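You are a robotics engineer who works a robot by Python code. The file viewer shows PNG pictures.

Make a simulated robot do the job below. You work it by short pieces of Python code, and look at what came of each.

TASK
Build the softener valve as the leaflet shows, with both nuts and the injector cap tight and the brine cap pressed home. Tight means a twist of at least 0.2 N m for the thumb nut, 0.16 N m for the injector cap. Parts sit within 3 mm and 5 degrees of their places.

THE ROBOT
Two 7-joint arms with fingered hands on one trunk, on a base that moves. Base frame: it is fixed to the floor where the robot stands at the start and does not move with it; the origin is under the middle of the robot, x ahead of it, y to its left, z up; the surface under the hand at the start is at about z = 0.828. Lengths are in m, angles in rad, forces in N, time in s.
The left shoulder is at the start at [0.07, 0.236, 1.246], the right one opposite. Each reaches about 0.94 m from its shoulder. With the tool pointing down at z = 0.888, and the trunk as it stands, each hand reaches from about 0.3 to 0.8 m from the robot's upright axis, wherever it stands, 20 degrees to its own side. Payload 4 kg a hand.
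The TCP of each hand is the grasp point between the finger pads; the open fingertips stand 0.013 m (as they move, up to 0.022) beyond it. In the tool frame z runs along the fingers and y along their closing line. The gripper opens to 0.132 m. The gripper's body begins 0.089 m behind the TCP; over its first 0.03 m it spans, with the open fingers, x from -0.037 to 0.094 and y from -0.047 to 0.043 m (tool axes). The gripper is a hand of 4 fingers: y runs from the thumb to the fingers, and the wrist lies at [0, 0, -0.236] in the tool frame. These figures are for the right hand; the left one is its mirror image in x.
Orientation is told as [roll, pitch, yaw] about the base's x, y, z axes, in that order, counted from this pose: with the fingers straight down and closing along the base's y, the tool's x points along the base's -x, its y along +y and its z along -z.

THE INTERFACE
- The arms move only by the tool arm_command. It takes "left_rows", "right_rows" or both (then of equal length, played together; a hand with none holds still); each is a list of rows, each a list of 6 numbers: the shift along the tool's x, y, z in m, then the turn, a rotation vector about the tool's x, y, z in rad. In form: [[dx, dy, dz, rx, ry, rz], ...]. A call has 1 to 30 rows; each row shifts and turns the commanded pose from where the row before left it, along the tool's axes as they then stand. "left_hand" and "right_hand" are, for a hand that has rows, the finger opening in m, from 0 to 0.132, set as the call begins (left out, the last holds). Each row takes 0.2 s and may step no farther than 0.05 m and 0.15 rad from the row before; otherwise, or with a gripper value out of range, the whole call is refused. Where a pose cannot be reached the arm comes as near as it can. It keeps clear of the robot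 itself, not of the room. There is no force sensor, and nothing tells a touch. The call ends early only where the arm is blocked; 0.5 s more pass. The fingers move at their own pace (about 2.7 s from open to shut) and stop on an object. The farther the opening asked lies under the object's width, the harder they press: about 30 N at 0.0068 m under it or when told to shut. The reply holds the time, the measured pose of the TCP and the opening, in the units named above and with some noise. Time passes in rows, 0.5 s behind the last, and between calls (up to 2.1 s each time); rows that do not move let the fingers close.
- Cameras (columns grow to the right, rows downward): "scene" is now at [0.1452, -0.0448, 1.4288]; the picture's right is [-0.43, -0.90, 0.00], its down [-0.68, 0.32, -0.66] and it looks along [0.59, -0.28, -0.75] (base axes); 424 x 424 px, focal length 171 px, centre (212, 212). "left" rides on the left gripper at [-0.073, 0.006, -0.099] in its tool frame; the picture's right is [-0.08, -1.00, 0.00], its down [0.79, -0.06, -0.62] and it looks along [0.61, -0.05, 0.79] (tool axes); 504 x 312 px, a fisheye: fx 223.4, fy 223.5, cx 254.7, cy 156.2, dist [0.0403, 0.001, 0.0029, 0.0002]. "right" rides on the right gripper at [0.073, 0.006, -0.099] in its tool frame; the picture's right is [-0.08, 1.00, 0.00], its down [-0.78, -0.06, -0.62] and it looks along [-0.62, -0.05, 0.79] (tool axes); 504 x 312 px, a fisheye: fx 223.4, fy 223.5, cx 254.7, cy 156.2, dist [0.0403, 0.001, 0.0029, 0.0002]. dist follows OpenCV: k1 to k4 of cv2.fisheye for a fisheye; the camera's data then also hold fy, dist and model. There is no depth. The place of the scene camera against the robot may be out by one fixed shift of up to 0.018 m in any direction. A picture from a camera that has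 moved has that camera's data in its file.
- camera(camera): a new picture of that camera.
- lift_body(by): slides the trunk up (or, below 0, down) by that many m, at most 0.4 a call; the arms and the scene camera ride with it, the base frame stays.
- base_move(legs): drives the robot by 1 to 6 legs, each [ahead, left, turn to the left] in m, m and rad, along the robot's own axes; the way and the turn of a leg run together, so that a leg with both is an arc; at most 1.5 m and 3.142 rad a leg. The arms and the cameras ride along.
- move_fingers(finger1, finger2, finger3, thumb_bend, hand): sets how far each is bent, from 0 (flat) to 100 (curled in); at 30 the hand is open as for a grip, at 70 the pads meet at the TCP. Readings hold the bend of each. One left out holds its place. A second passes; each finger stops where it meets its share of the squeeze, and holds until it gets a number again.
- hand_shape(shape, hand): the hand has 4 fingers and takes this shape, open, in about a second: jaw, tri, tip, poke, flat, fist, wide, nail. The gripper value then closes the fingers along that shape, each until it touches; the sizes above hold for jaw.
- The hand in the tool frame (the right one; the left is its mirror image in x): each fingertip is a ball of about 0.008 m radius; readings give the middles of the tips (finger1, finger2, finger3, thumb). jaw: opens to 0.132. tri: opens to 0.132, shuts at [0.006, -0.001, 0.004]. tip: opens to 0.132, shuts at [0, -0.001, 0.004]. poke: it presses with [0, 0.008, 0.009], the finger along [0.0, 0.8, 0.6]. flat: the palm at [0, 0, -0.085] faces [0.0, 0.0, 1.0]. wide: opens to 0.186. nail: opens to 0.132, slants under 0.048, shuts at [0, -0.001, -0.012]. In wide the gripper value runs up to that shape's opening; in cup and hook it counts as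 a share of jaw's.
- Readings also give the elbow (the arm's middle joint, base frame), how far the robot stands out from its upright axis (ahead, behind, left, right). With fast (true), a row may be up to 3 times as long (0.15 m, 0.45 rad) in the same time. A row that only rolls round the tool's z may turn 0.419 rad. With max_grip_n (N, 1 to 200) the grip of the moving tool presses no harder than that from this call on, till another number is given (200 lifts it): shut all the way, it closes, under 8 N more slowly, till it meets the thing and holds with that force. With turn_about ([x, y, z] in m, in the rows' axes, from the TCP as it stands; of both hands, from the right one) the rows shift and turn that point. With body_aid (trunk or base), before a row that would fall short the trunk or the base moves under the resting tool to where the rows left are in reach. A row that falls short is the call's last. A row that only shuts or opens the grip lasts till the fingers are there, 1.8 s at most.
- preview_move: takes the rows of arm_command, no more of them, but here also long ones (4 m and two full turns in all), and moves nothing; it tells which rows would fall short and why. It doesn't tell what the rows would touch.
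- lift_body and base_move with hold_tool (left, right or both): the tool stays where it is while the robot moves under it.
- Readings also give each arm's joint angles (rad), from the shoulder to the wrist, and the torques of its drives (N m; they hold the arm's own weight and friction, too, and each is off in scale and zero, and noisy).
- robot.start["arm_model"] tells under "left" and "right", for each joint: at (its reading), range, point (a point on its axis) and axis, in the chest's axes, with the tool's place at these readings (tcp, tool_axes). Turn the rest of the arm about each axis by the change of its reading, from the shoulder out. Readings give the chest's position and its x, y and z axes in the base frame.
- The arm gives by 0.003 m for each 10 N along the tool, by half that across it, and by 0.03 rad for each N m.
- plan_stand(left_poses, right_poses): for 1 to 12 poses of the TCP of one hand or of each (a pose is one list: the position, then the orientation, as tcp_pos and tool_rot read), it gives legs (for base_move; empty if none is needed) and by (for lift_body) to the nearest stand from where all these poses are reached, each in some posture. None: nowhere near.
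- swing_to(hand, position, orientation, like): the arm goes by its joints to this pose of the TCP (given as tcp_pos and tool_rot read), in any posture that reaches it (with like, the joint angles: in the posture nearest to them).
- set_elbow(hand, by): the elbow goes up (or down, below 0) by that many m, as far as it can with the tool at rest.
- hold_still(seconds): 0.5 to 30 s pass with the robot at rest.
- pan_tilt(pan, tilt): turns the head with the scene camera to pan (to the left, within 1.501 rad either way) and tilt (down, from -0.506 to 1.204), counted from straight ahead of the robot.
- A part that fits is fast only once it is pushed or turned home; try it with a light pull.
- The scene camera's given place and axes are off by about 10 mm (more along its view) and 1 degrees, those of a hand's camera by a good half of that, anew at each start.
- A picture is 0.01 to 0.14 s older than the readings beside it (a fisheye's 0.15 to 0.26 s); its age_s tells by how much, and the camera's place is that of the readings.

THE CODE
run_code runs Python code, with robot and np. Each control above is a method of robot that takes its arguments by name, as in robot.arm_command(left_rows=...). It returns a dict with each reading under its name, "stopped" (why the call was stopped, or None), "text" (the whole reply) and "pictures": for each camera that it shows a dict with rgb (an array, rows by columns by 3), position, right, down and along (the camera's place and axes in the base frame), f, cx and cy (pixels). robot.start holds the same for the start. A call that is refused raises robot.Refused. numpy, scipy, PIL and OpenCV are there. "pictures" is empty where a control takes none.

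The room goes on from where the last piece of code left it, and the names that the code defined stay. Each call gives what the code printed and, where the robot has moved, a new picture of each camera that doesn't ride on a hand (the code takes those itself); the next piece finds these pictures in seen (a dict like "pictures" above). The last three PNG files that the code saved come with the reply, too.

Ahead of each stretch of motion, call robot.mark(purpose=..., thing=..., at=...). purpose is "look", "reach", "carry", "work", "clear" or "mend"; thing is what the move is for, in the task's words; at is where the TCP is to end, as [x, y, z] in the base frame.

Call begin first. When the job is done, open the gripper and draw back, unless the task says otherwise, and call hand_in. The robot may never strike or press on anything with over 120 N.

Request:
begin()

```text
The code runs in /workdir/runs/start0.
t: 0.0
left_tcp_pos: [0.486, 0.0296, 1.1342]
left_tool_rot: [0.003, 0.003, 0.0]
left_grip_width: 0.1318
left_shape: jaw
left_bend: [30.0, 30.0, 30.0, 30.0]
left_fingertips: [[-0.0226, 0.074, 0.0048], [0.0006, 0.0739, 0.0045], [0.023, 0.0747, 0.0048], [-0.0003, -0.0755, 0.0041]]
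left_joint angles: [2.21, 0.253, -1.775, 1.7, -1.461, 0.604, -1.724]
left_joint torques: [26.23, 2.67, 9.77, -4.45, 0.03, -0.02, 0.18]
left_elbow: [0.3515, 0.2944, 1.446]
right_tcp_pos: [0.5277, -0.4214, 1.1256]
right_tool_rot: [0.0, 0.002, -0.002]
right_grip_width: 0.1317
right_shape: jaw
right_bend: [30.0, 30.0, 30.0, 30.0]
right_fingertips: [[0.0228, 0.0743, 0.0055], [-0.0003, 0.0738, 0.0047], [-0.0233, 0.074, 0.005], [-0.0002, -0.0745, 0.0038]]
right_joint angles: [-0.501, 2.436, 0.412, 1.62, -1.237, 0.716, 0.578]
right_joint torques: [16.25, 8.41, 5.76, -5.72, 0.05, 0.05, 0.01]
right_elbow: [0.2248, -0.4519, 1.4725]
trunk travel left (down, up): [-0.725, 0.215]
robot x, y, heading: [0.0022, 0.0016, 0.005]
stands out: [0.585, 0.288, 0.355, 0.534]
chest position: [0.0049, -0.0009, 1.245]
chest axes: [[1.0, 0.0, -0.0035], [0.0, 1.0, 0.0012], [0.0035, -0.0012, 1.0]]
head pan, tilt: [-0.445, 0.852]
at 0 s; pictures: scene
```

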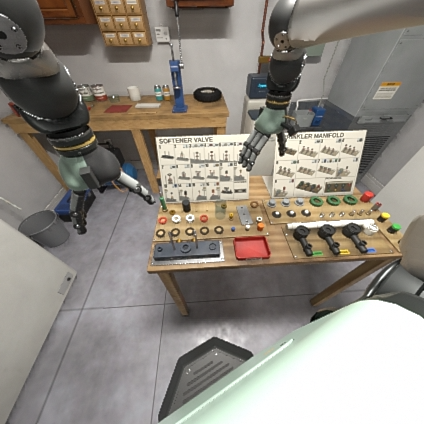

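```python
import numpy as np, cv2
from PIL import Image
print(robot.start.keys())
print(robot.start['arm_model'])
def save(p,name,s=1):
    im=Image.fromarray(p['rgb'])
    if s!=1: im=im.resize((int(im.width*s),int(im.height*s)),Image.LANCZOS)
    im.save(name)
P={}
for c in ['scene','left','right']:
    r=robot.camera(camera=c)
    P[c]=r['pictures'][c]
    print(c,{k:v for k,v in P[c].items() if k!='rgb'})
    save(P[c],c+'.png',3 if c=='scene' else 2.5)
```

```text
dict_keys(['stopped', 'text', 't', 'left_tcp_pos', 'left_tool_rot', 'left_grip_width', 'left_shape', 'left_bend', 'left_fingertips', 'left_joint angles', 'left_joint torques', 'left_elbow', 'right_tcp_pos', 'right_tool_rot', 'right_grip_width', 'right_shape', 'right_bend', 'right_fingertips', 'right_joint angles', 'right_joint torques', 'right_elbow', 'trunk travel left (down, up)', 'robot x, y, heading', 'stands out', 'chest position', 'chest axes', 'head pan, tilt', 'pictures', 'arm_model'])
{'left': {'at': [2.20924, 0.25272, -1.77413, 1.69908, -1.46067, 0.60441, -1.72508], 'range': [[-1.15192, 2.96706], [-0.40143, 2.56563], [-2.56563, 2.56563], [0.03491, 2.51327], [-1.46608, 1.46608], [-2.00713, 2.00713], [-3.00197, 3.00197]], 'point': [[0.0657, 0.1638, 0.0003], [0.0657, 0.237, 0.0002], [0.1465, 0.2632, 0.0606], [0.345, 0.2944, 0.201], [0.4307, 0.0259, 0.1944], [0.4752, 0.0327, 0.1301], [0.4755, 0.0326, 0.0751]], 'axis': [[0.0, -1.0, 0.0012], [-0.5987, 0.001, 0.8009], [-0.7755, -0.2508, -0.5794], [0.5459, 0.1945, -0.8149], [-0.8097, -0.1274, -0.5729], [-0.1539, 0.9881, -0.0022], [-0.0059, 0.0013, 1.0]], 'slides': [False, False, False, False, False, False, False], 'tcp': [0.4765, 0.0324, -0.1063], 'tool_axes': [[-1.0, -0.0002, -0.0059], [-0.0002, 1.0, -0.0013], [0.0059, -0.0013, -1.0]]}, 'right': {'at':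 [-0.50161, 2.43735, 0.41242, 1.61879, -1.23761, 0.71541, 0.57788], 'range': [[-1.15192, 2.96706], [-0.40143, 2.56563], [-2.56563, 2.56563], [0.03491, 2.51327], [-1.46608, 1.46608], [-2.00713, 2.00713], [-3.00197, 3.00197]], 'point': [[0.0657, -0.1607, 0.0007], [0.0657, -0.234, 0.0008], [0.1036, -0.3014, 0.0706], [0.2213, -0.449, 0.227], [0.4891, -0.3747, 0.1799], [0.5176, -0.4179, 0.1209], [0.5179, -0.418, 0.0659]], 'axis': [[0.0, -1.0, 0.0012], [-0.8785, 0.0006, 0.4778], [0.3641, -0.6467, 0.6703], [-0.0687, 0.699, 0.7118], [0.4083, -0.6313, 0.6594], [0.8377, 0.546, 0.004], [0.0058, -0.0016, -1.0]], 'slides': [False, False, False, False, False, False, False], 'tcp': [0.519, -0.4183, -0.1154], 'tool_axes': [[-1.0, 0.0003, -0.0058], [0.0003, 1.0, -0.0016], [0.0058, -0.0016, -1.0]]}}
scene {'position': array([ 0.1452, -0.0448,  1.4288]), 'right': array([-4.303e-01, -9.027e-01,  4.000e-04]), 'down': array([-0.681 ,  0.3244, -0.6565]), 'along': array([ 0.5924, -0.2828, -0.7543]), 'f': 171.3, 'cx': 212.0, 'cy': 212.0, 'age_s': 0.024}
left {'position': array([0.5581, 0.0343, 1.2337]), 'right': array([ 7.830e-02, -9.969e-01, -8.000e-04]), 'down': array([-0.785 , -0.0622,  0.6165]), 'along': array([-0.6146, -0.0477, -0.7874]), 'f': 223.4, 'cx': 254.7, 'cy': 156.2, 'fy': 223.5, 'dist': array([0.0403, 0.001 , 0.0029, 0.0002]), 'model': 'fisheye', 'age_s': 0.191}
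right {'position': array([ 0.4543, -0.4163,  1.2233]), 'right': array([7.670e-02, 9.971e-01, 2.000e-04]), 'down': array([ 0.7853, -0.0605,  0.6161]), 'along': array([ 0.6143, -0.0471, -0.7877]), 'f': 223.4, 'cx': 254.7, 'cy': 156.2, 'fy': 223.5, 'dist': array([0.0403, 0.001 , 0.0029, 0.0002]), 'model': 'fisheye', 'age_s': 0.169}
at 0 s; pictures: scene.png, left.png, right.png
```

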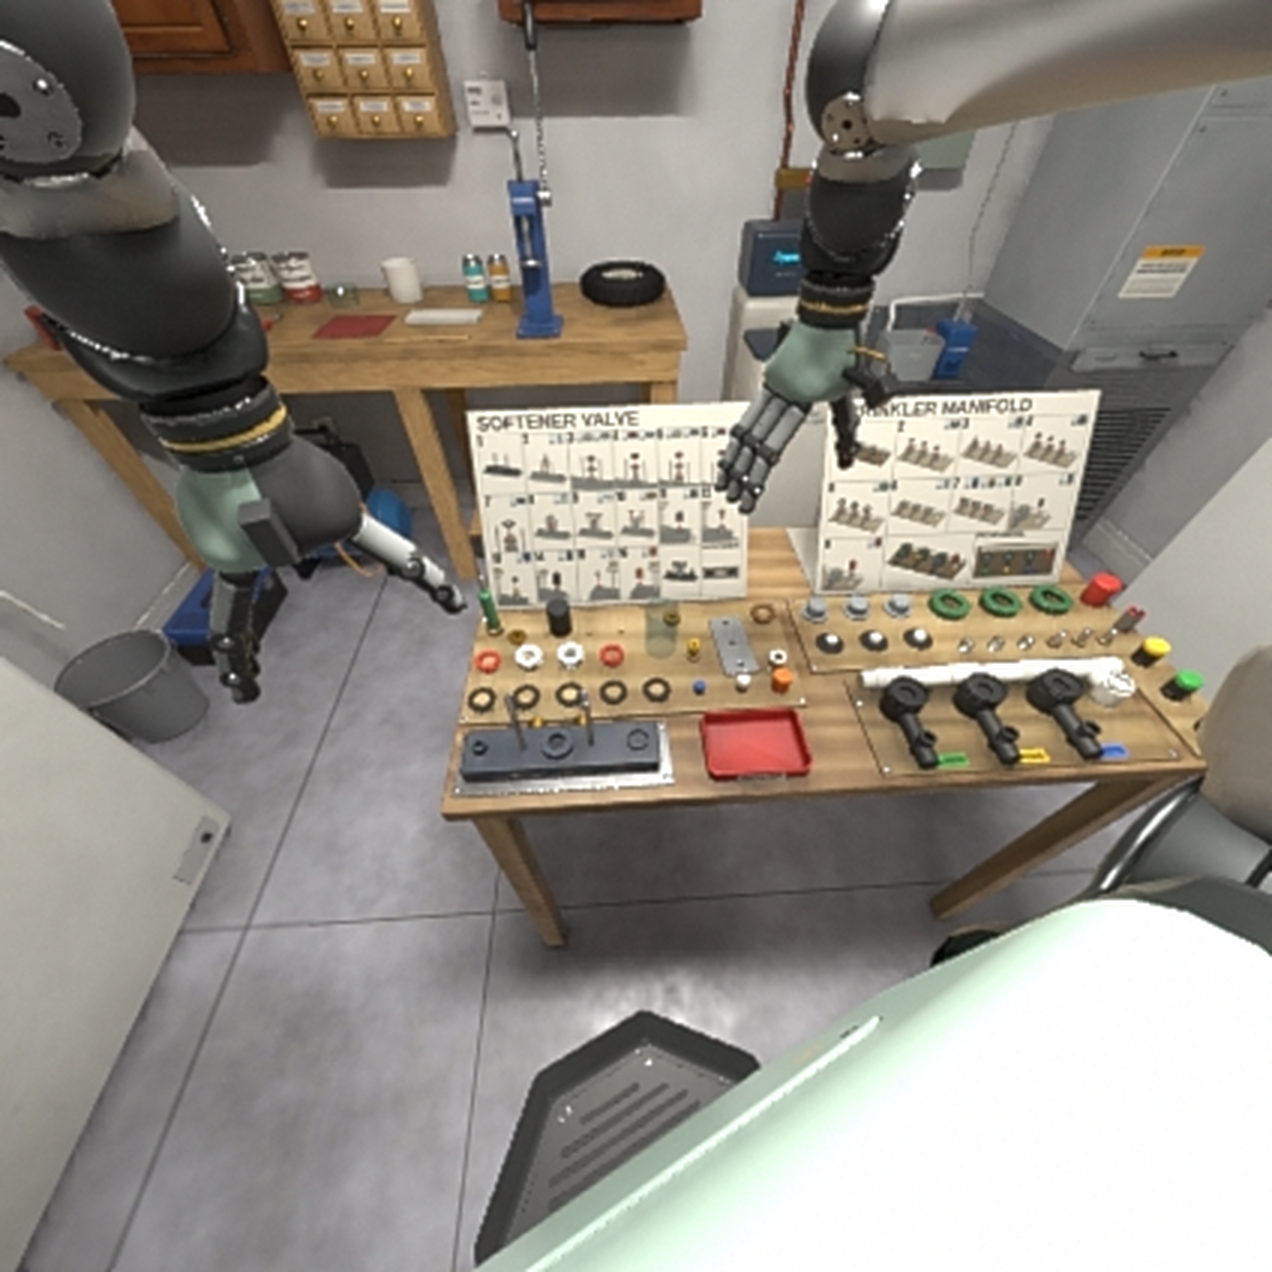

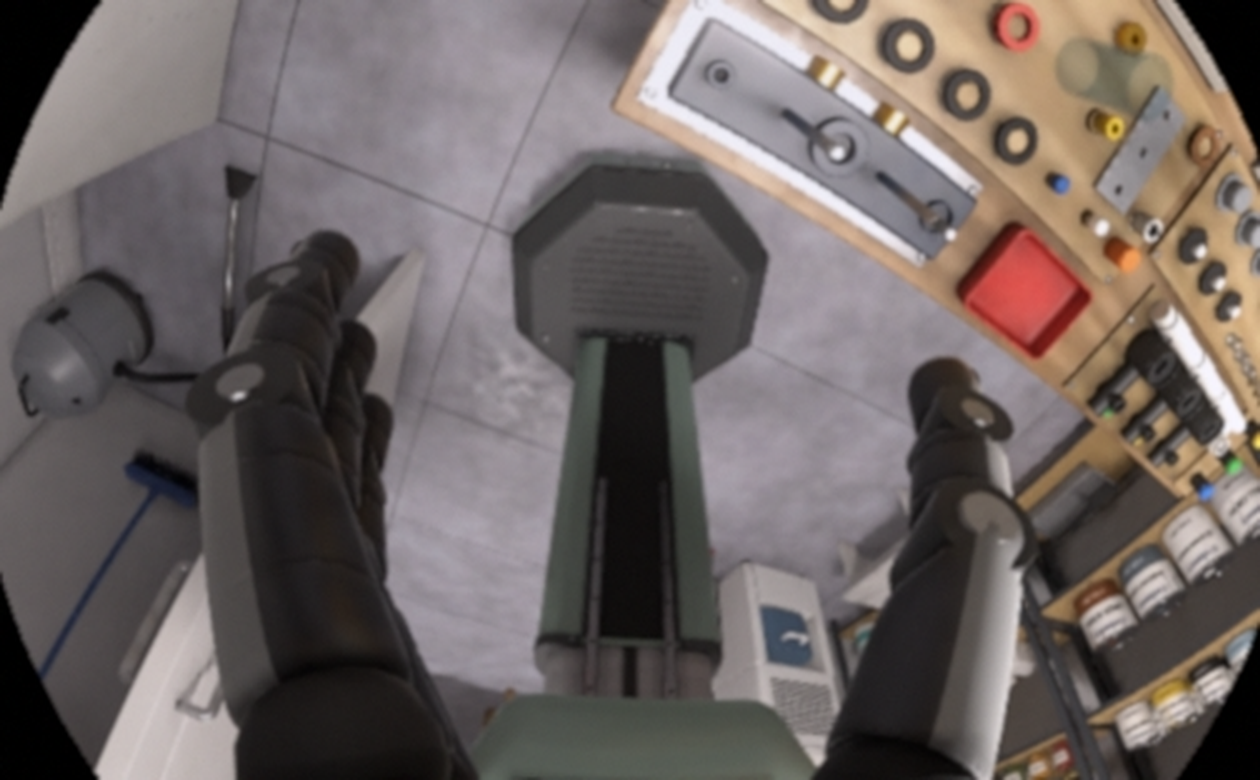

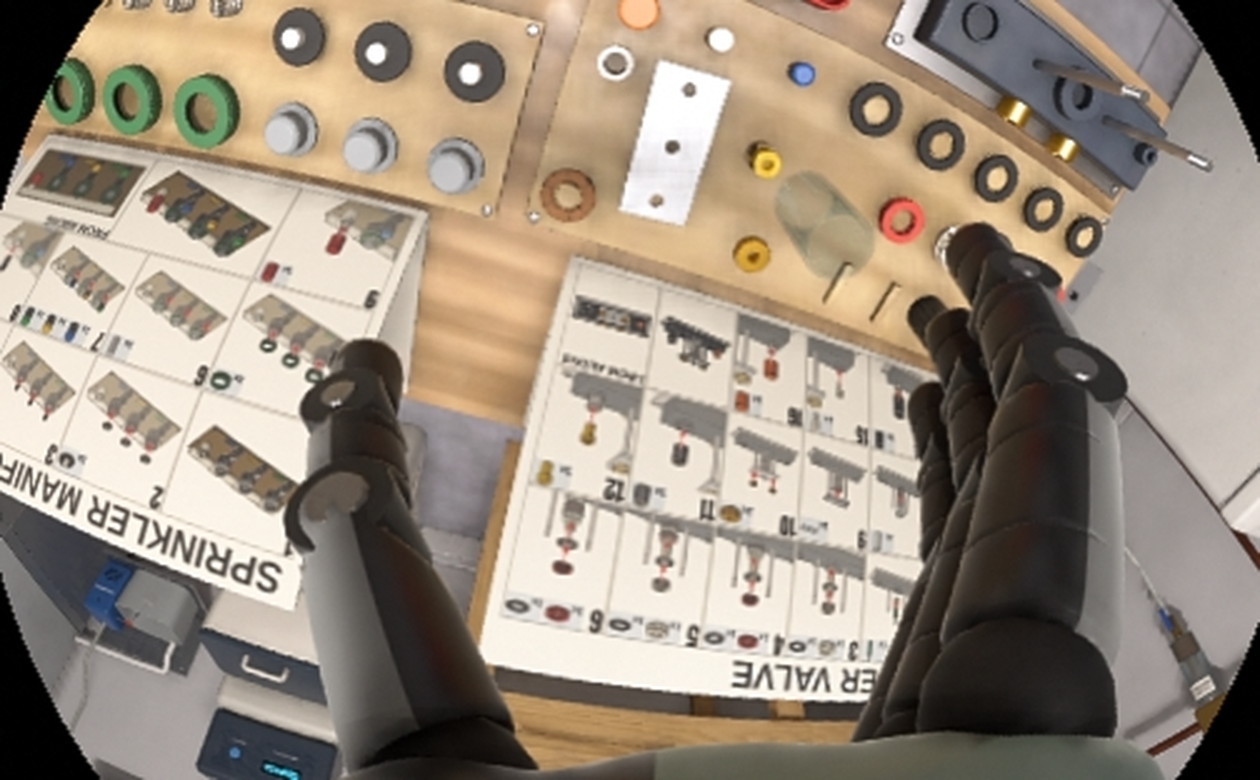

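```python
from scipy.spatial.transform import Rotation as Rot
def ray(p,u,v):
    u=np.asarray(u,float);v=np.asarray(v,float)
    x=(u-p['cx'])/p['f']; y=(v-p['cy'])/p.get('fy',p['f'])
    if p.get('model')=='fisheye':
        td=np.hypot(x,y); th=td.copy(); k=p['dist']
        for i in range(12):
            t2=th*th
            f=th*(1+k[0]*t2+k[1]*t2**2+k[2]*t2**3+k[3]*t2**4)-td
            df=1+3*k[0]*t2+5*k[1]*t2**2+7*k[2]*t2**3+9*k[3]*t2**4
            th=th-f/df
        s=np.sin(th)/np.maximum(td,1e-9)
        d=np.stack([x*s,y*s,np.cos(th)],-1)
    else:
        d=np.stack([x,y,np.ones_like(x)],-1)
    M=np.stack([p['right'],p['down'],p['along']])
    d=d@M
    return d/np.linalg.norm(d,axis=-1,keepdims=True)
def proj(p,X):
    X=np.asarray(X,float)
    M=np.stack([p['right'],p['down'],p['along']])
    d=(X-p['position'])@M.T
    if p.get('model')=='fisheye':
        r=np.hypot(d[...,0],d[...,1]); th=np.arctan2(r,d[...,2]);k=p['dist'];t2=th*th
        td=th*(1+k[0]*t2+k[1]*t2**2+k[2]*t2**3+k[3]*t2**4)
        s=td/np.maximum(r,1e-12)
        return np.stack([p['cx']+p['f']*d[...,0]*s,p['cy']+p['fy']*d[...,1]*s],-1)
    return np.stack([p['cx']+p['f']*d[...,0]/d[...,2],p['cy']+p['f']*d[...,1]/d[...,2]],-1)
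def onz(p,u,v,z):
    d=ray(p,u,v); t=(z-p['position'][2])/d[...,2]
    return p['position']+d*np.asarray(t)[...,None]
def tri(obs):
    A=np.zeros((3,3));b=np.zeros(3)
    for p,u,v in obs:
        d=ray(p,u,v);M=np.eye(3)-np.outer(d,d);A+=M;b+=M@p['position']
    X=np.linalg.solve(A,b)
    return X,[np.round(proj(p,X)-[u,v],1) for p,u,v in obs]
def shot(c,n=4):
    ps=[robot.camera(camera=c)['pictures'][c] for i in range(n)]
    p=dict(ps[-1]); p['rgb']=np.mean([q['rgb'].astype(float) for q in ps],0).round().astype(np.uint8)
    for k in ['position','right','down','along']:
        p[k]=np.mean([q[k] for q in ps],0)
    return p
def plane(p,O,ex,ey,w,h,res):
    # image of plane: origin O top-left, ex rightwards, ey downwards
    xs=np.arange(0,w,res);ys=np.arange(0,h,res)
    X=np.asarray(O)+xs[None,:,None]*np.asarray(ex)+ys[:,None,None]*np.asarray(ey)
    uv=proj(p,X).astype(np.float32)
    return cv2.remap(p['rgb'],uv[...,0],uv[...,1],cv2.INTER_CUBIC)
S0=shot('scene',6);R0=shot('right',6);L0=shot('left',6)
for nm,(u,v) in dict(tl=(444,814),tr=(1205,767),body_l=(463,781),body_r=(660,768),tray=(757,744),leafBL=(500,608),leafBR=(746,596)).items():
    print(nm,onz(S0,u/3-.33,v/3-.33,0.828).round(3))
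im=Image.fromarray(S0['rgb'][120:280,140:290]).resize((1200,1280),Image.LANCZOS);im.save('a.png')
im=Image.fromarray(R0['rgb'][::-1,::-1][10:230,110:330]).resize((1320,1320),Image.LANCZOS);im.save('b.png')
```

```text
tl [0.463 0.058 0.828]
tr [ 0.109 -0.828  0.828]
body_l [0.496 0.028 0.828]
body_r [ 0.406 -0.202  0.828]
tray [ 0.381 -0.332  0.828]
leafBL [ 0.77  -0.095  0.828]
leafBR [ 0.621 -0.473  0.828]
at 0 s; pictures: a.png, b.png
```

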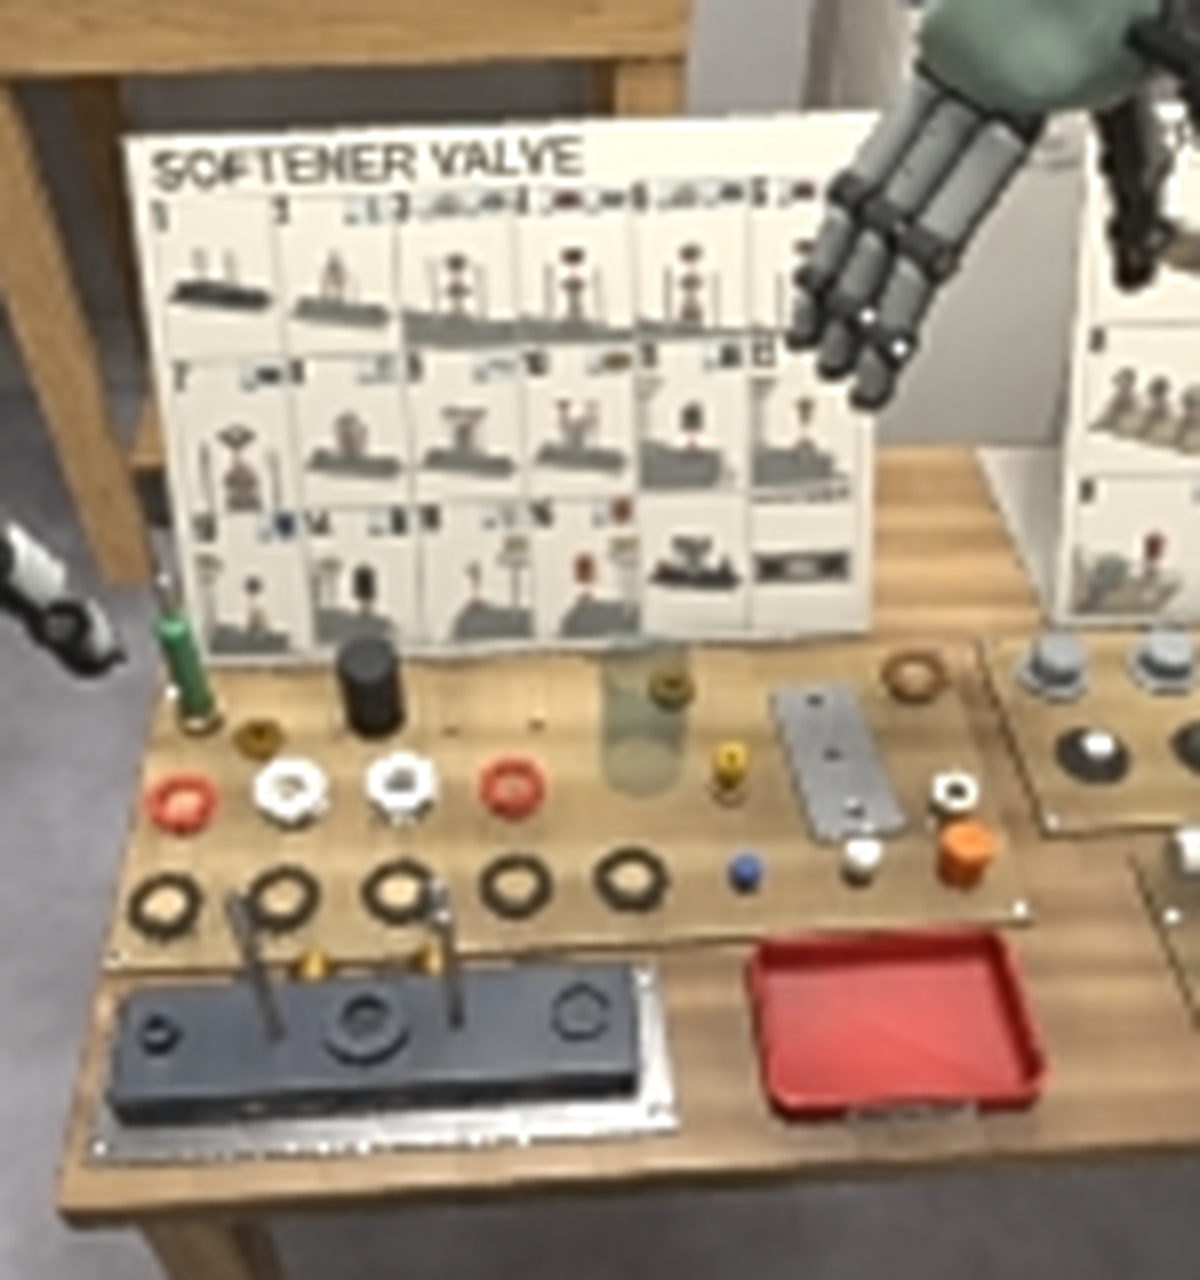

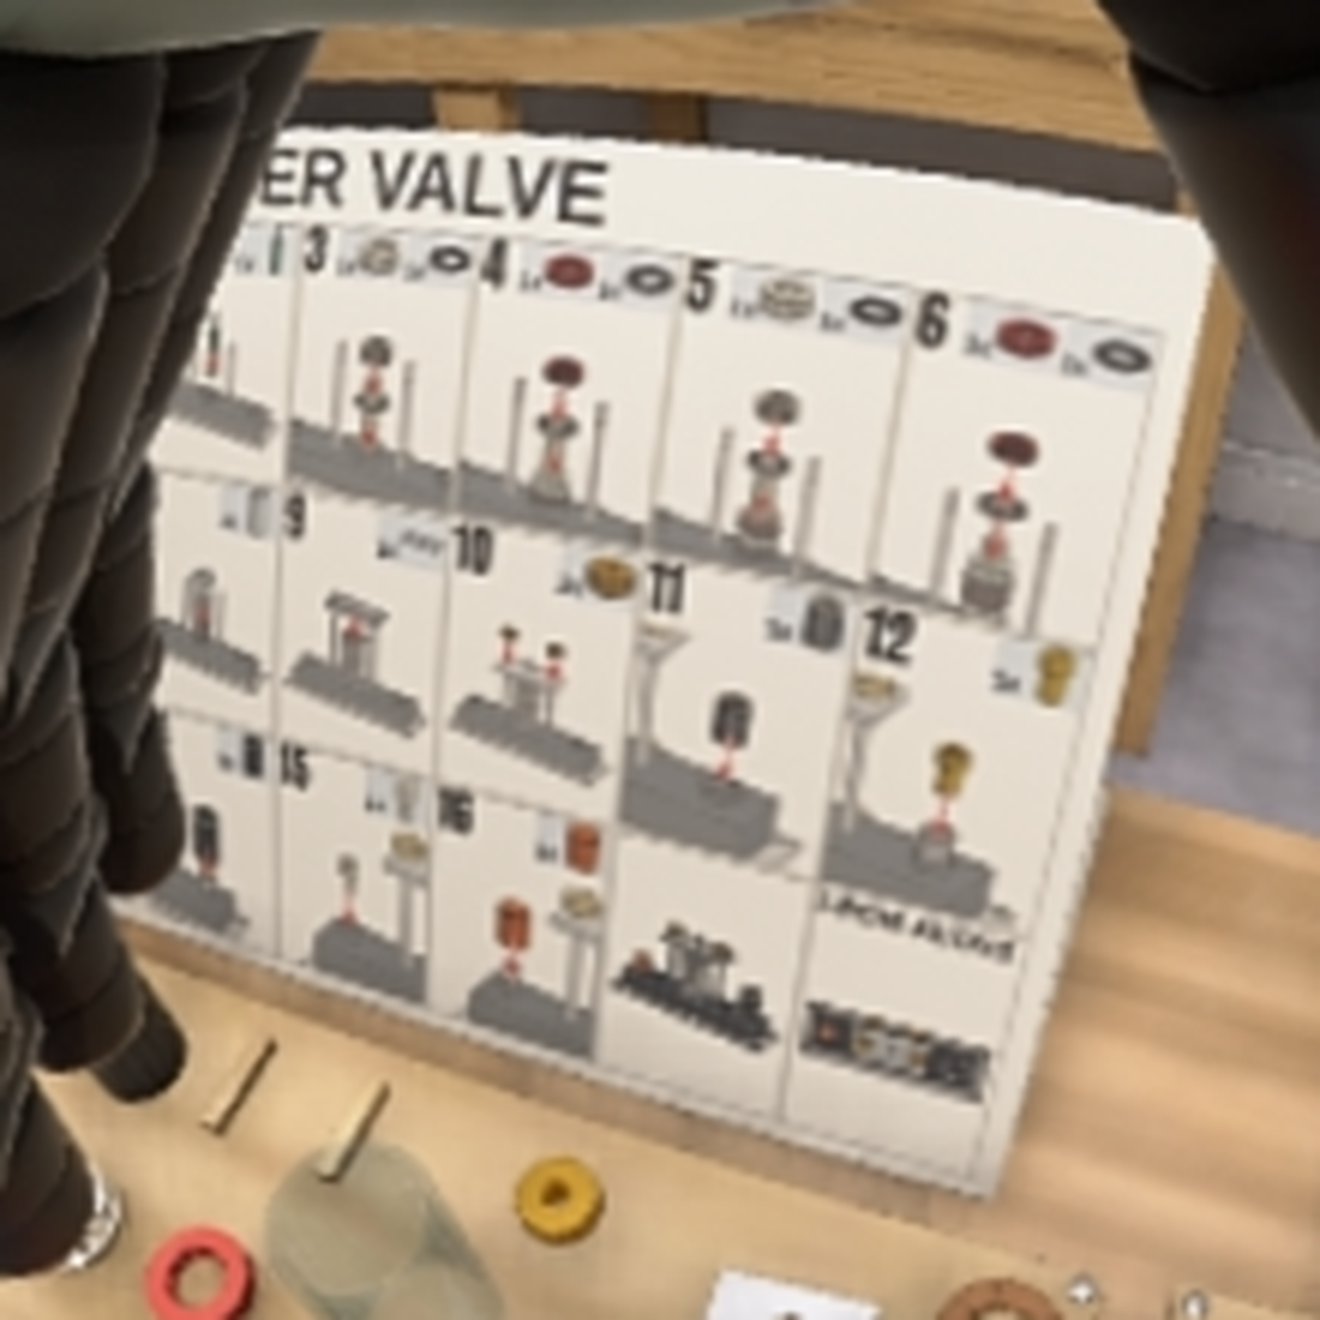

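```python
hd=np.radians(-21.8)
EW=np.array([np.cos(hd),np.sin(hd),0]);EU=np.array([-np.sin(hd),np.cos(hd),0])
def T2B(w,u,z): return EW*w+EU*u+np.array([0,0,z])
def B2T(X): X=np.asarray(X); return np.stack([X@EW,X@EU,X[...,2]],-1)
print(B2T([0.463,0.058,.828]),B2T([.77,-.095,.828]),B2T([.621,-.473,.828]))
def topview(p,w0,w1,u0,u1,z,res=0.0004,grid=0.05):
    im=plane(p,T2B(w1,u1,z),-EU,-EW,u1-u0,w1-w0,res).copy()
    if grid:
        for w in np.arange(np.ceil(w0/grid)*grid,w1,grid):
            y=int(round((w1-w)/res)); cv2.line(im,(0,y),(12,y),(255,0,255),1); cv2.putText(im,'%.3f'%w,(14,y+4),0,0.4,(255,0,255),1)
        for u in np.arange(np.ceil(u0/grid)*grid,u1,grid):
            x=int(round((u1-u)/res)); cv2.line(im,(x,0),(x,12),(255,0,255),1); cv2.putText(im,'%.3f'%u,(x-18,24),0,0.4,(255,0,255),1)
    return im
for n,p in [('a',S0),('b',R0),('c',L0)]:
    Image.fromarray(topview(p,0.38,0.80,-0.26,0.26,0.832)).save(n+'.png')
```

```text
[0.4083496  0.22579549 0.828     ] [0.75021403 0.19774708 0.828     ] [ 0.75224668 -0.20855437  0.828     ]
at 0 s; pictures: a.png, b.png, c.png
```

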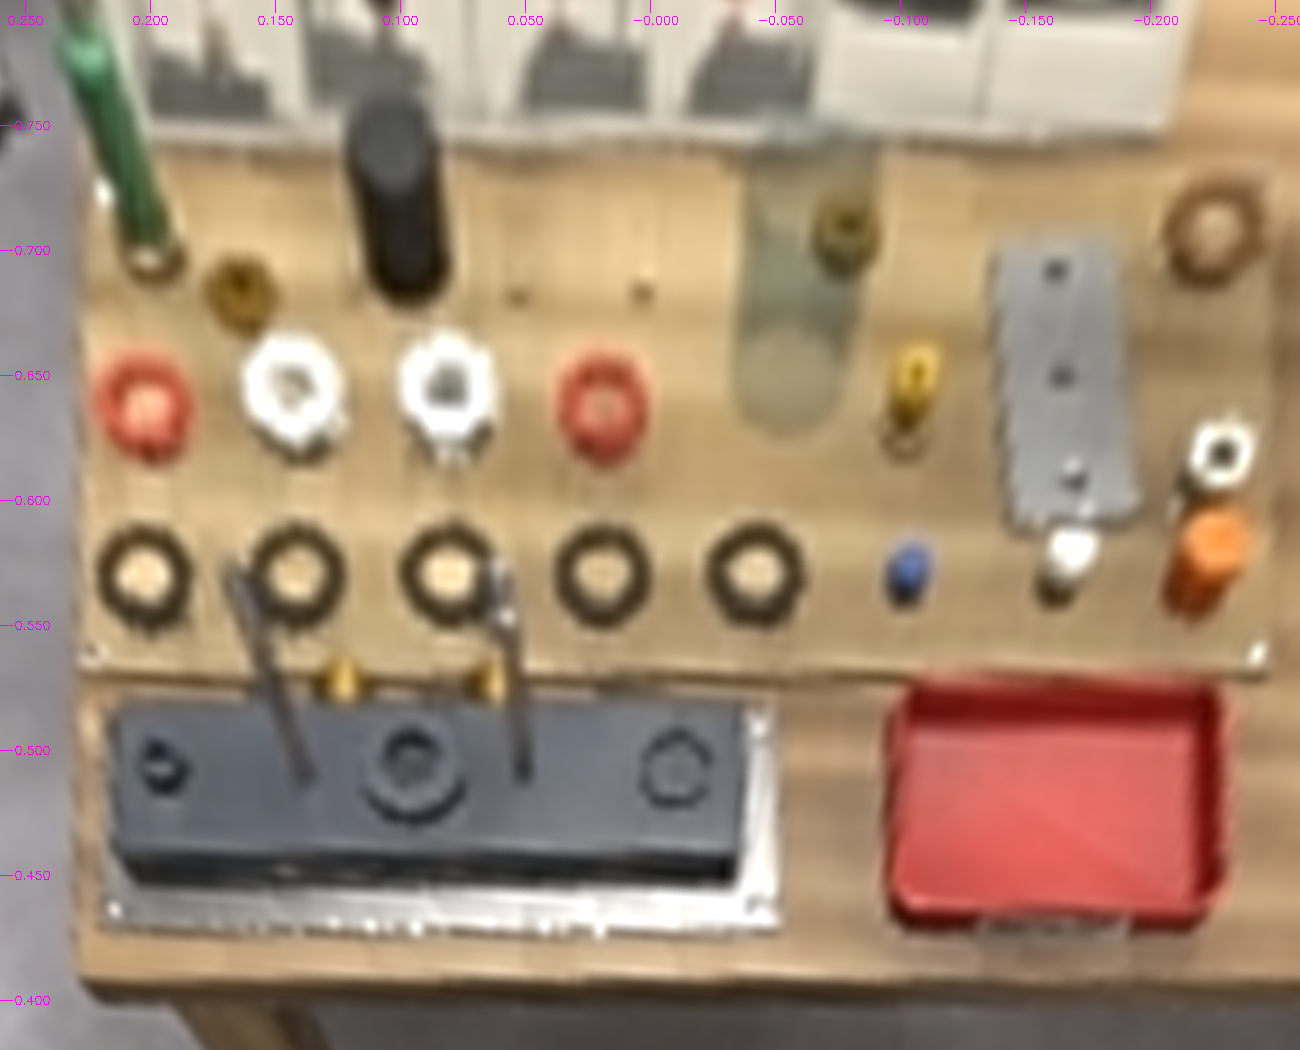

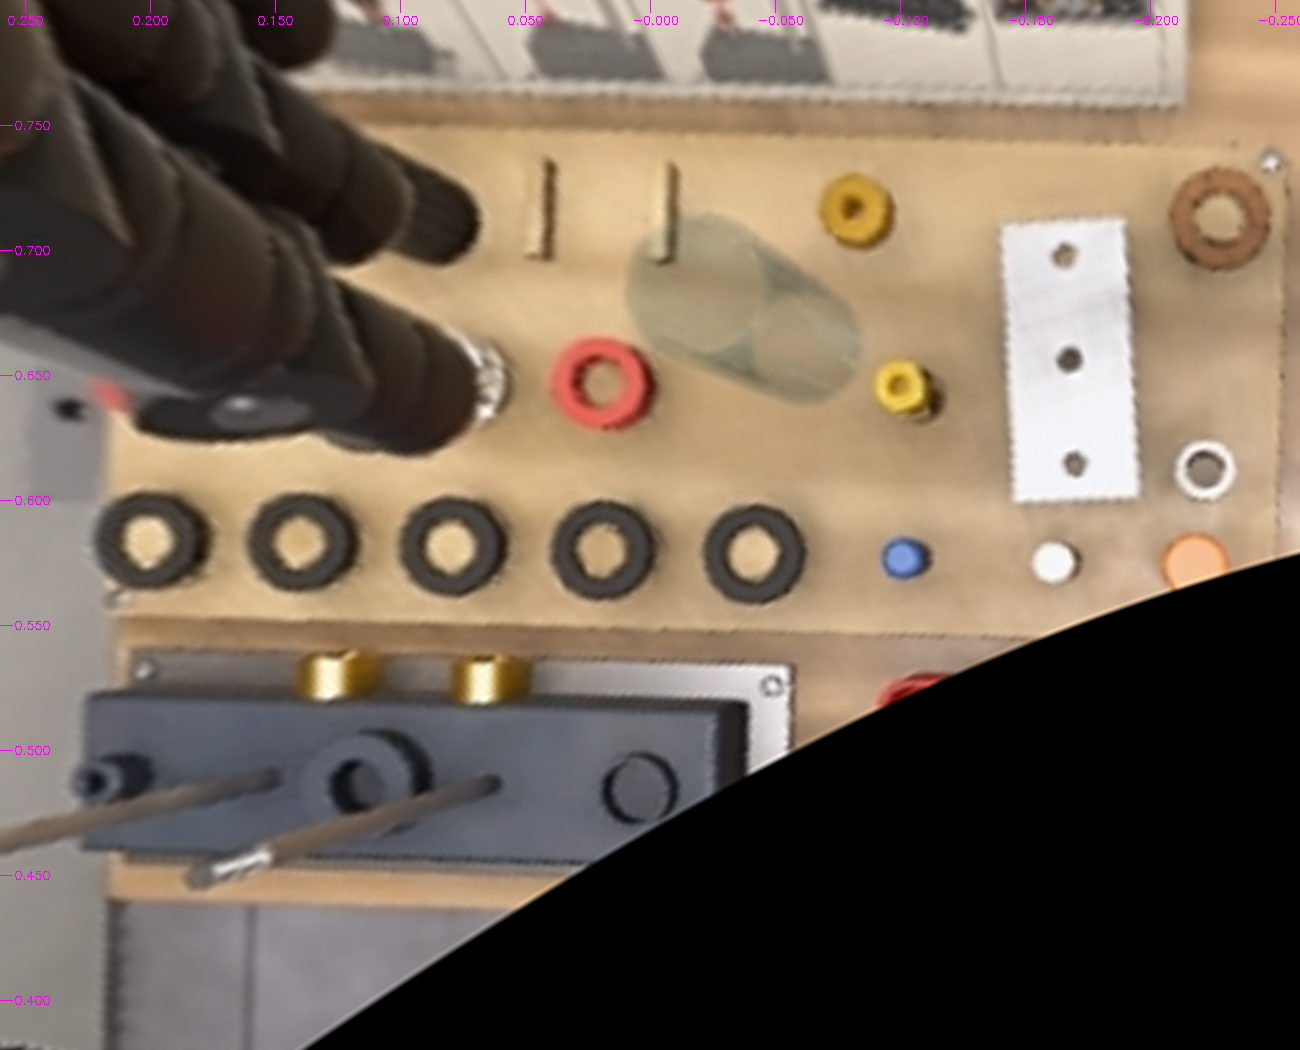

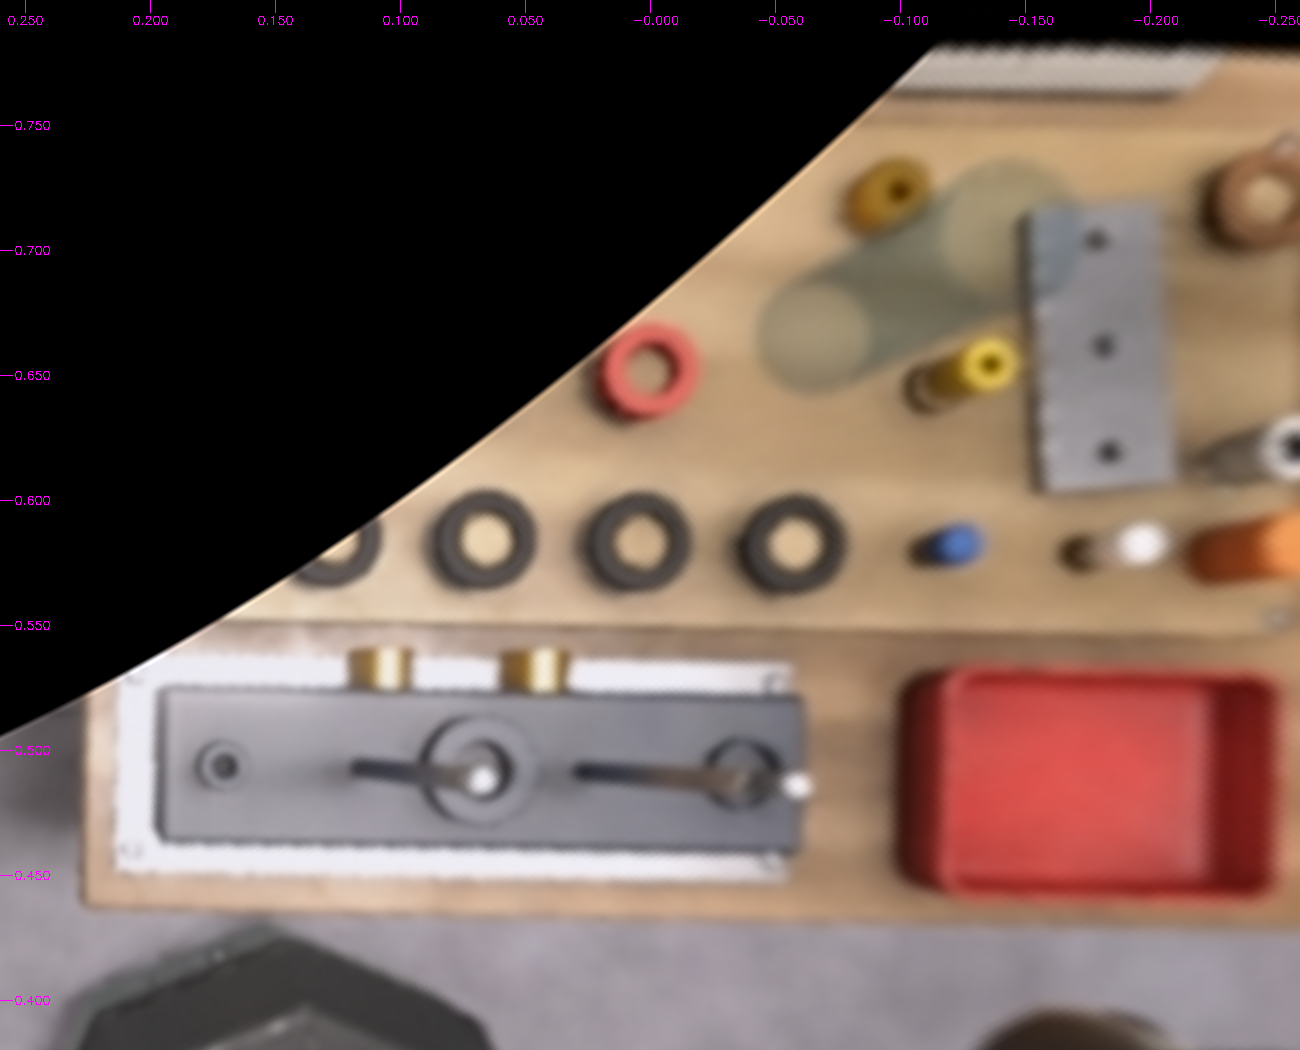

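```python
def tv2uv(p,x,y,w1=0.80,u1=0.26,z=0.832,res=0.0004):
    return proj(p,T2B(w1-y*res,u1-x*res,z))
feat={
 'seal5':dict(S=(756,575),R=(755,554),L=(795,544)),
 'seal4':dict(S=(603,576),R=(603,550),L=(640,541)),
 'seal3':dict(S=(449,574),R=(452,545),L=(487,540)),
 'plateH1':dict(S=(1056,270),R=(1064,255),L=(1096,240)),
 'plateH2':dict(S=(1063,375),R=(1069,359),L=(1104,346)),
 'plateH3':dict(S=(1074,481),R=(1075,463),L=(1109,452)),
 'red2':dict(S=(604,403),R=(600,383),L=(650,369)),
 'nutR':dict(S=(848,224),R=(853,207),L=(900,190)),
 'yellow':dict(S=(917,370),R=(899,385),L=(991,363)),
 'blue':dict(S=(910,566),R=(902,558),L=(961,543)),
 'white':dict(S=(1073,545),R=(1052,562),L=(1143,543)),
 'screen':dict(S=(1222,452),R=(1205,469),L=(1295,447)),
 'sleevetop':dict(S=(812,165),R=(694,281),L=(1010,229)),
 'sleevebot':dict(S=(790,380),R=(808,347),L=(814,338)),
 'rodRtop':dict(S=(497,572),R=(198,876),L=(797,786)),
 'rodRbot':dict(S=(522,776),R=(492,784),L=(582,772)),
 'rodLtop':dict(S=(236,576),L=(482,779)),
 'rodLbot':dict(S=(303,778),R=(270,777),L=(358,768)),
 'boss':dict(S=(411,760),R=(359,786),L=(484,770)),
 'brine':dict(S=(160,760),R=(96,781),L=(225,767)),
 'inj':dict(S=(676,768),R=(640,789),L=(745,773)),
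 'brown':dict(S=(1216,230),R=(1220,217),L=(1268,198)),
}
C=dict(S=S0,R=R0,L=L0)
for k,v in feat.items():
    o=[(C[c],*tv2uv(C[c],*xy)) for c,xy in v.items()]
    X,e=tri(o)
    s=''
    if 'R' in v:
        X2,e2=tri([q for q,c in zip(o,v) if c!='S']); s=B2T(X2).round(4)
    print(k,B2T(X).round(4),e,s)
```

```text
seal5 [ 0.5762 -0.0459  0.8375] [array([ 0.7, -2. ]), array([-0.2, -1.5]), array([-3.9, -0.2])] [ 0.5791 -0.048   0.8456]
seal4 [0.5774 0.0145 0.8361] [array([ 0.9, -2.1]), array([-0.1, -1.6]), array([-4.5, -0.2])] [0.5805 0.0113 0.8446]
seal3 [0.5786 0.0749 0.8353] [array([ 1.3, -2.1]), array([ 0.2, -1.8]), array([-4.9, -0.5])] [0.5818 0.0703 0.8437]
plateH1 [ 0.6958 -0.1657  0.837 ] [array([ 0.7, -1.3]), array([ 0.4, -0.2]), array([-2.8, -0.1])] [ 0.6966 -0.1667  0.8429]
plateH2 [ 0.6542 -0.1682  0.8372] [array([ 0.6, -1.5]), array([ 0.2, -0.6]), array([-2.9, -0.2])] [ 0.6554 -0.1689  0.844 ]
plateH3 [ 0.613  -0.1717  0.8362] [array([ 0.4, -1.6]), array([-0.4, -1. ]), array([-2.8, -0.1])] [ 0.6147 -0.1713  0.8437]
red2 [0.6428 0.0136 0.841 ] [array([ 1., -2.]), array([ 0.2, -1.3]), array([-4.6, -0.1])] [0.645  0.0101 0.8489]
nutR [ 0.7123 -0.0836  0.8412] [array([ 1. , -1.7]), array([ 0.7, -0.6]), array([-3.8, -0.3])] [ 0.7134 -0.0863  0.8479]
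yellow [ 0.6407 -0.1066  0.8557] [array([ 0.8, -1.5]), array([ 0.3, -0.6]), array([-3.2, -0.2])] [ 0.6421 -0.1083  0.8619]
blue [ 0.5751 -0.1056  0.8436] [array([ 0.6, -1.9]), array([-0.4, -1.2]), array([-3.6, -0.1])] [ 0.5779 -0.1065  0.8518]
white [ 0.5739 -0.1654  0.8544] [array([ 0.3, -1.6]), array([-0.5, -1.1]), array([-2.8, -0.2])] [ 0.5762 -0.165   0.8617]
screen [ 0.6096 -0.2229  0.8543] [array([ 0.3, -1.4]), array([-0.6, -0.6]), array([-2.6, -0. ])] [ 0.6112 -0.2215  0.8616]
sleevetop [ 0.6627 -0.0588  0.9136] [array([ 0.9, -1.4]), array([ 0.8, -0.8]), array([-3.3, -0.7])] [ 0.6639 -0.0615  0.9183]
sleevebot [ 0.6608 -0.0613  0.8276] [array([ 0.9, -1.6]), array([ 0.3, -0.6]), array([-3.6, -0.2])] [ 0.6623 -0.0637  0.8343]
rodRtop [0.4889 0.0465 0.9624] [array([ 1.2, -2.4]), array([ 0.4, -2.3]), array([-5.3, -1.2])] [0.493  0.0423 0.968 ]
rodRbot [0.4879 0.0459 0.8522] [array([ 1. , -2.3]), array([-0.3, -2.3]), array([-4.5, -0.4])] [0.4926 0.0425 0.8608]
rodLtop [0.4884 0.1279 0.9579] [array([ 1.8, -1.8]), array([-6.5,  0.8])] 
rodLbot [0.4892 0.1307 0.8501] [array([ 1.3, -2.6]), array([-0.3, -2.7]), array([-5.4, -0.4])] [0.4946 0.1255 0.86  ]
boss [0.489  0.0874 0.862 ] [array([ 1.2, -2.5]), array([-0.3, -2.6]), array([-5. , -0.4])] [0.494  0.0832 0.8708]
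brine [0.49   0.1832 0.8612] [array([ 1.4, -2.6]), array([-0.5, -3. ]), array([-5.7, -0.2])] [0.4955 0.177  0.8716]
inj [ 0.4877 -0.0128  0.8572] [array([ 0.7, -2.2]), array([-0.5, -2.1]), array([-4. , -0.3])] [ 0.4921 -0.0149  0.8654]
brown [ 0.7093 -0.2277  0.8409] [array([ 0.5, -1.5]), array([ 0.2, -0.4]), array([-2.9, -0.1])] [ 0.7098 -0.2273  0.848 ]
at 0 s; pictures: none, as the robot has not moved
```

```python
import time
X,e=tri([(S0,749/3-.33,402/3-.33),(R0,(504-110-1215/6)-.5,(312-10-222/6)-.5)]);print('leaflet top right',B2T(X),e)
X,e=tri([(S0,746/3-.33,596/3-.33),(R0,(504-110-995/6)-.5,(312-10-1198/6)-.5)]);print('leaflet bot right',B2T(X),e)
RD=np.diag([-1.,1,-1])
def rpy2R(r): return Rot.from_euler('xyz',r).as_matrix()@RD
def R2rpy(R): return Rot.from_matrix(R@RD).as_euler('xyz')
def Ryaw(deg): return rpy2R([0,0,np.radians(deg)])
last=dict(robot.start)
CMD={h:(np.array(last[h+'_tcp_pos']),rpy2R(last[h+'_tool_rot'])) for h in ['left','right']}
def path(p0,R0_,wps,v=0.04,om=0.14,n=None,blend=0.03,vend=None):
    """poses along waypoints [(p,R)], corners rounded, eased at both ends"""
    Ps=[np.array(p0)]+[np.array(w[0],float) for w in wps];Rs=[R0_]+[w[1] for w in wps]
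    pts=[];rots=[];
    rv=[np.zeros(3)]
    dense_p=[Ps[0]];dense_R=[Rot.from_matrix(Rs[0])]
    segs=[]
    for i in range(len(Ps)-1):
        d=Rot.from_matrix(Rs[i].T@Rs[i+1]).as_rotvec()
        segs.append((Ps[i],Ps[i+1],Rot.from_matrix(Rs[i]),d))
    def at(i,t):
        a,b,r,d=segs[i];return a+(b-a)*t,r*Rot.from_rotvec(d*t)
    L=[np.linalg.norm(s[1]-s[0]) for s in segs]
    for i in range(len(segs)):
        for t in np.linspace(0,1,101)[1:]:
            p,r=at(i,t)
            # corner rounding (quadratic)
            if i>0 and L[i]>1e-6 and L[i-1]>1e-6:
                b=min(blend,L[i]*.5,L[i-1]*.5)
                if t*L[i]<b:
                    s=.5+.5*t*L[i]/b;A=Ps[i]+(Ps[i-1]-Ps[i])*b/L[i-1];Bq=Ps[i]+(Ps[i+1]-Ps[i])*b/L[i]
                    p=(1-s)**2*A+2*s*(1-s)*Ps[i]+s*s*Bq
            if i<len(segs)-1 and L[i]>1e-6 and L[i+1]>1e-6:
                b=min(blend,L[i]*.5,L[i+1]*.5)
                if (1-t)*L[i]<b:
                    s=.5-.5*(1-t)*L[i]/b;A=Ps[i+1]+(Ps[i]-Ps[i+1])*b/L[i];Bq=Ps[i+1]+(Ps[i+2]-Ps[i+1])*b/L[i+1]
                    p=(1-s)**2*A+2*s*(1-s)*Ps[i+1]+s*s*Bq
            dense_p.append(p);dense_R.append(r)
    dp=np.array(dense_p);dR=Rot.concatenate(dense_R)
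    c=np.maximum(np.linalg.norm(np.diff(dp,axis=0),axis=1)/v,(dR[:-1].inv()*dR[1:]).magnitude()/om)+1e-9
    cum=np.r_[0,np.cumsum(c)];tot=cum[-1]
    N=n or int(np.ceil(tot+(1.6 if tot>1.5 else 0)))
    N=max(N,1)
    wts=np.ones(N)
    if N>=4: wts[0]=.45;wts[-2]=.7;wts[-1]=.3
    s=np.cumsum(wts)/wts.sum()*tot
    from scipy.spatial.transform import Slerp
    s=np.clip(s,0,tot)
    rr=Slerp(cum,dR)(s).as_matrix()
    pp=np.stack([np.interp(s,cum,dp[:,k]) for k in range(3)],1)
    return list(zip(pp,rr))
def torows(p,R,poses):
    rows=[]
    for q,Q in poses:
        rows.append([float(x) for x in np.r_[R.T@(q-p),Rot.from_matrix(R.T@Q).as_rotvec()]]);p,R=q,Q
    return rows
def show(r,h='right'):
    p=np.array(r[h+'_tcp_pos'])
    print('t',r['t'],h,'T',B2T(p).round(4),'rpy',np.degrees(r[h+'_tool_rot']).round(1),'cmd-meas mm',((B2T(CMD[h][0])-B2T(p))*1000).round(1),'grip',r[h+'_grip_width'],'stop',r['stopped'])
def go(wps,h='right',grip=None,pad=0,pre=0,kw={},**k):
    global last
    ps=path(*CMD[h],wps,**k)
    rows=[[0.]*6]*pre+torows(*CMD[h],ps)+[[0.]*6]*pad
    a={h+'_rows':rows}
    if grip is not None:a[h+'_hand']=grip
    last=robot.arm_command(**a,**kw)
    CMD[h]=ps[-1]
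    show(last,h)
    return last
# left parking pose
camT=np.array([0.28,0.34,1.01]);d=np.array([0.49,0.087,0])-camT*[1,1,0];d/=np.linalg.norm(d);dB=T2B(*d);Z=np.array([0,0,1.])
tl=np.radians(28);zt=np.sin(tl)*dB-np.cos(tl)*Z;xt=np.cos(tl)*dB+np.sin(tl)*Z
RL=np.stack([xt,np.cross(zt,xt),zt],1);pL=T2B(*camT)-RL@np.array([-0.073,0.006,-0.099])
print(B2T(pL),pL,np.degrees(R2rpy(RL)))
psL=path(*CMD['left'],[(T2B(0.37,0.27,1.08),Rot.from_matrix(CMD['left'][1]).__mul__(Rot.from_rotvec(.6*Rot.from_matrix(CMD['left'][1].T@RL).as_rotvec())).as_matrix()),(pL,RL)],blend=0.08)
print(len(psL),B2T(CMD['left'][0]))
pM=T2B(0.68,0.02,1.07)
psR=path(*CMD['right'],[(pM,Ryaw(0))],n=len(psL))
print(robot.preview_move(left_rows=torows(*CMD['left'],psL),right_rows=torows(*CMD['right'],psR))['text'])
```

```text
leaflet top right [ 0.94231401 -0.21418495  1.06646977] [array([ 0.1, -0.5]), array([ 0.3, -1.1])]
leaflet bot right [ 0.76775622 -0.21442427  0.81218062] [array([ 0., -0.]), array([-0., -0.])]
[0.35546822 0.25847303 0.95685961] [0.42603577 0.10797908 0.95685961] [  0.          28.         107.89401403]
16 [0.44025162 0.20796795 1.1342    ]
right hand would fall short: row 11, 12, 13, 14, 15 (row 11: joint 2, 5 at its end (1 is at the shoulder); short by 0.007 m and 0.0 rad; another posture of the arm reaches the last pose; with body_aid the robot looks for a place from which the rows are in reach)
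left fingertips at the last pose, as now bent (base frame): [[0.348, 0.103, 0.943], [0.354, 0.084, 0.954], [0.36, 0.064, 0.965], [0.497, 0.13, 0.955]]
right fingertips at the last pose, as now bent (base frame): [[0.614, -0.158, 1.066], [0.637, -0.158, 1.066], [0.66, -0.158, 1.066], [0.637, -0.307, 1.067]]
at 0 s; pictures: scene
```

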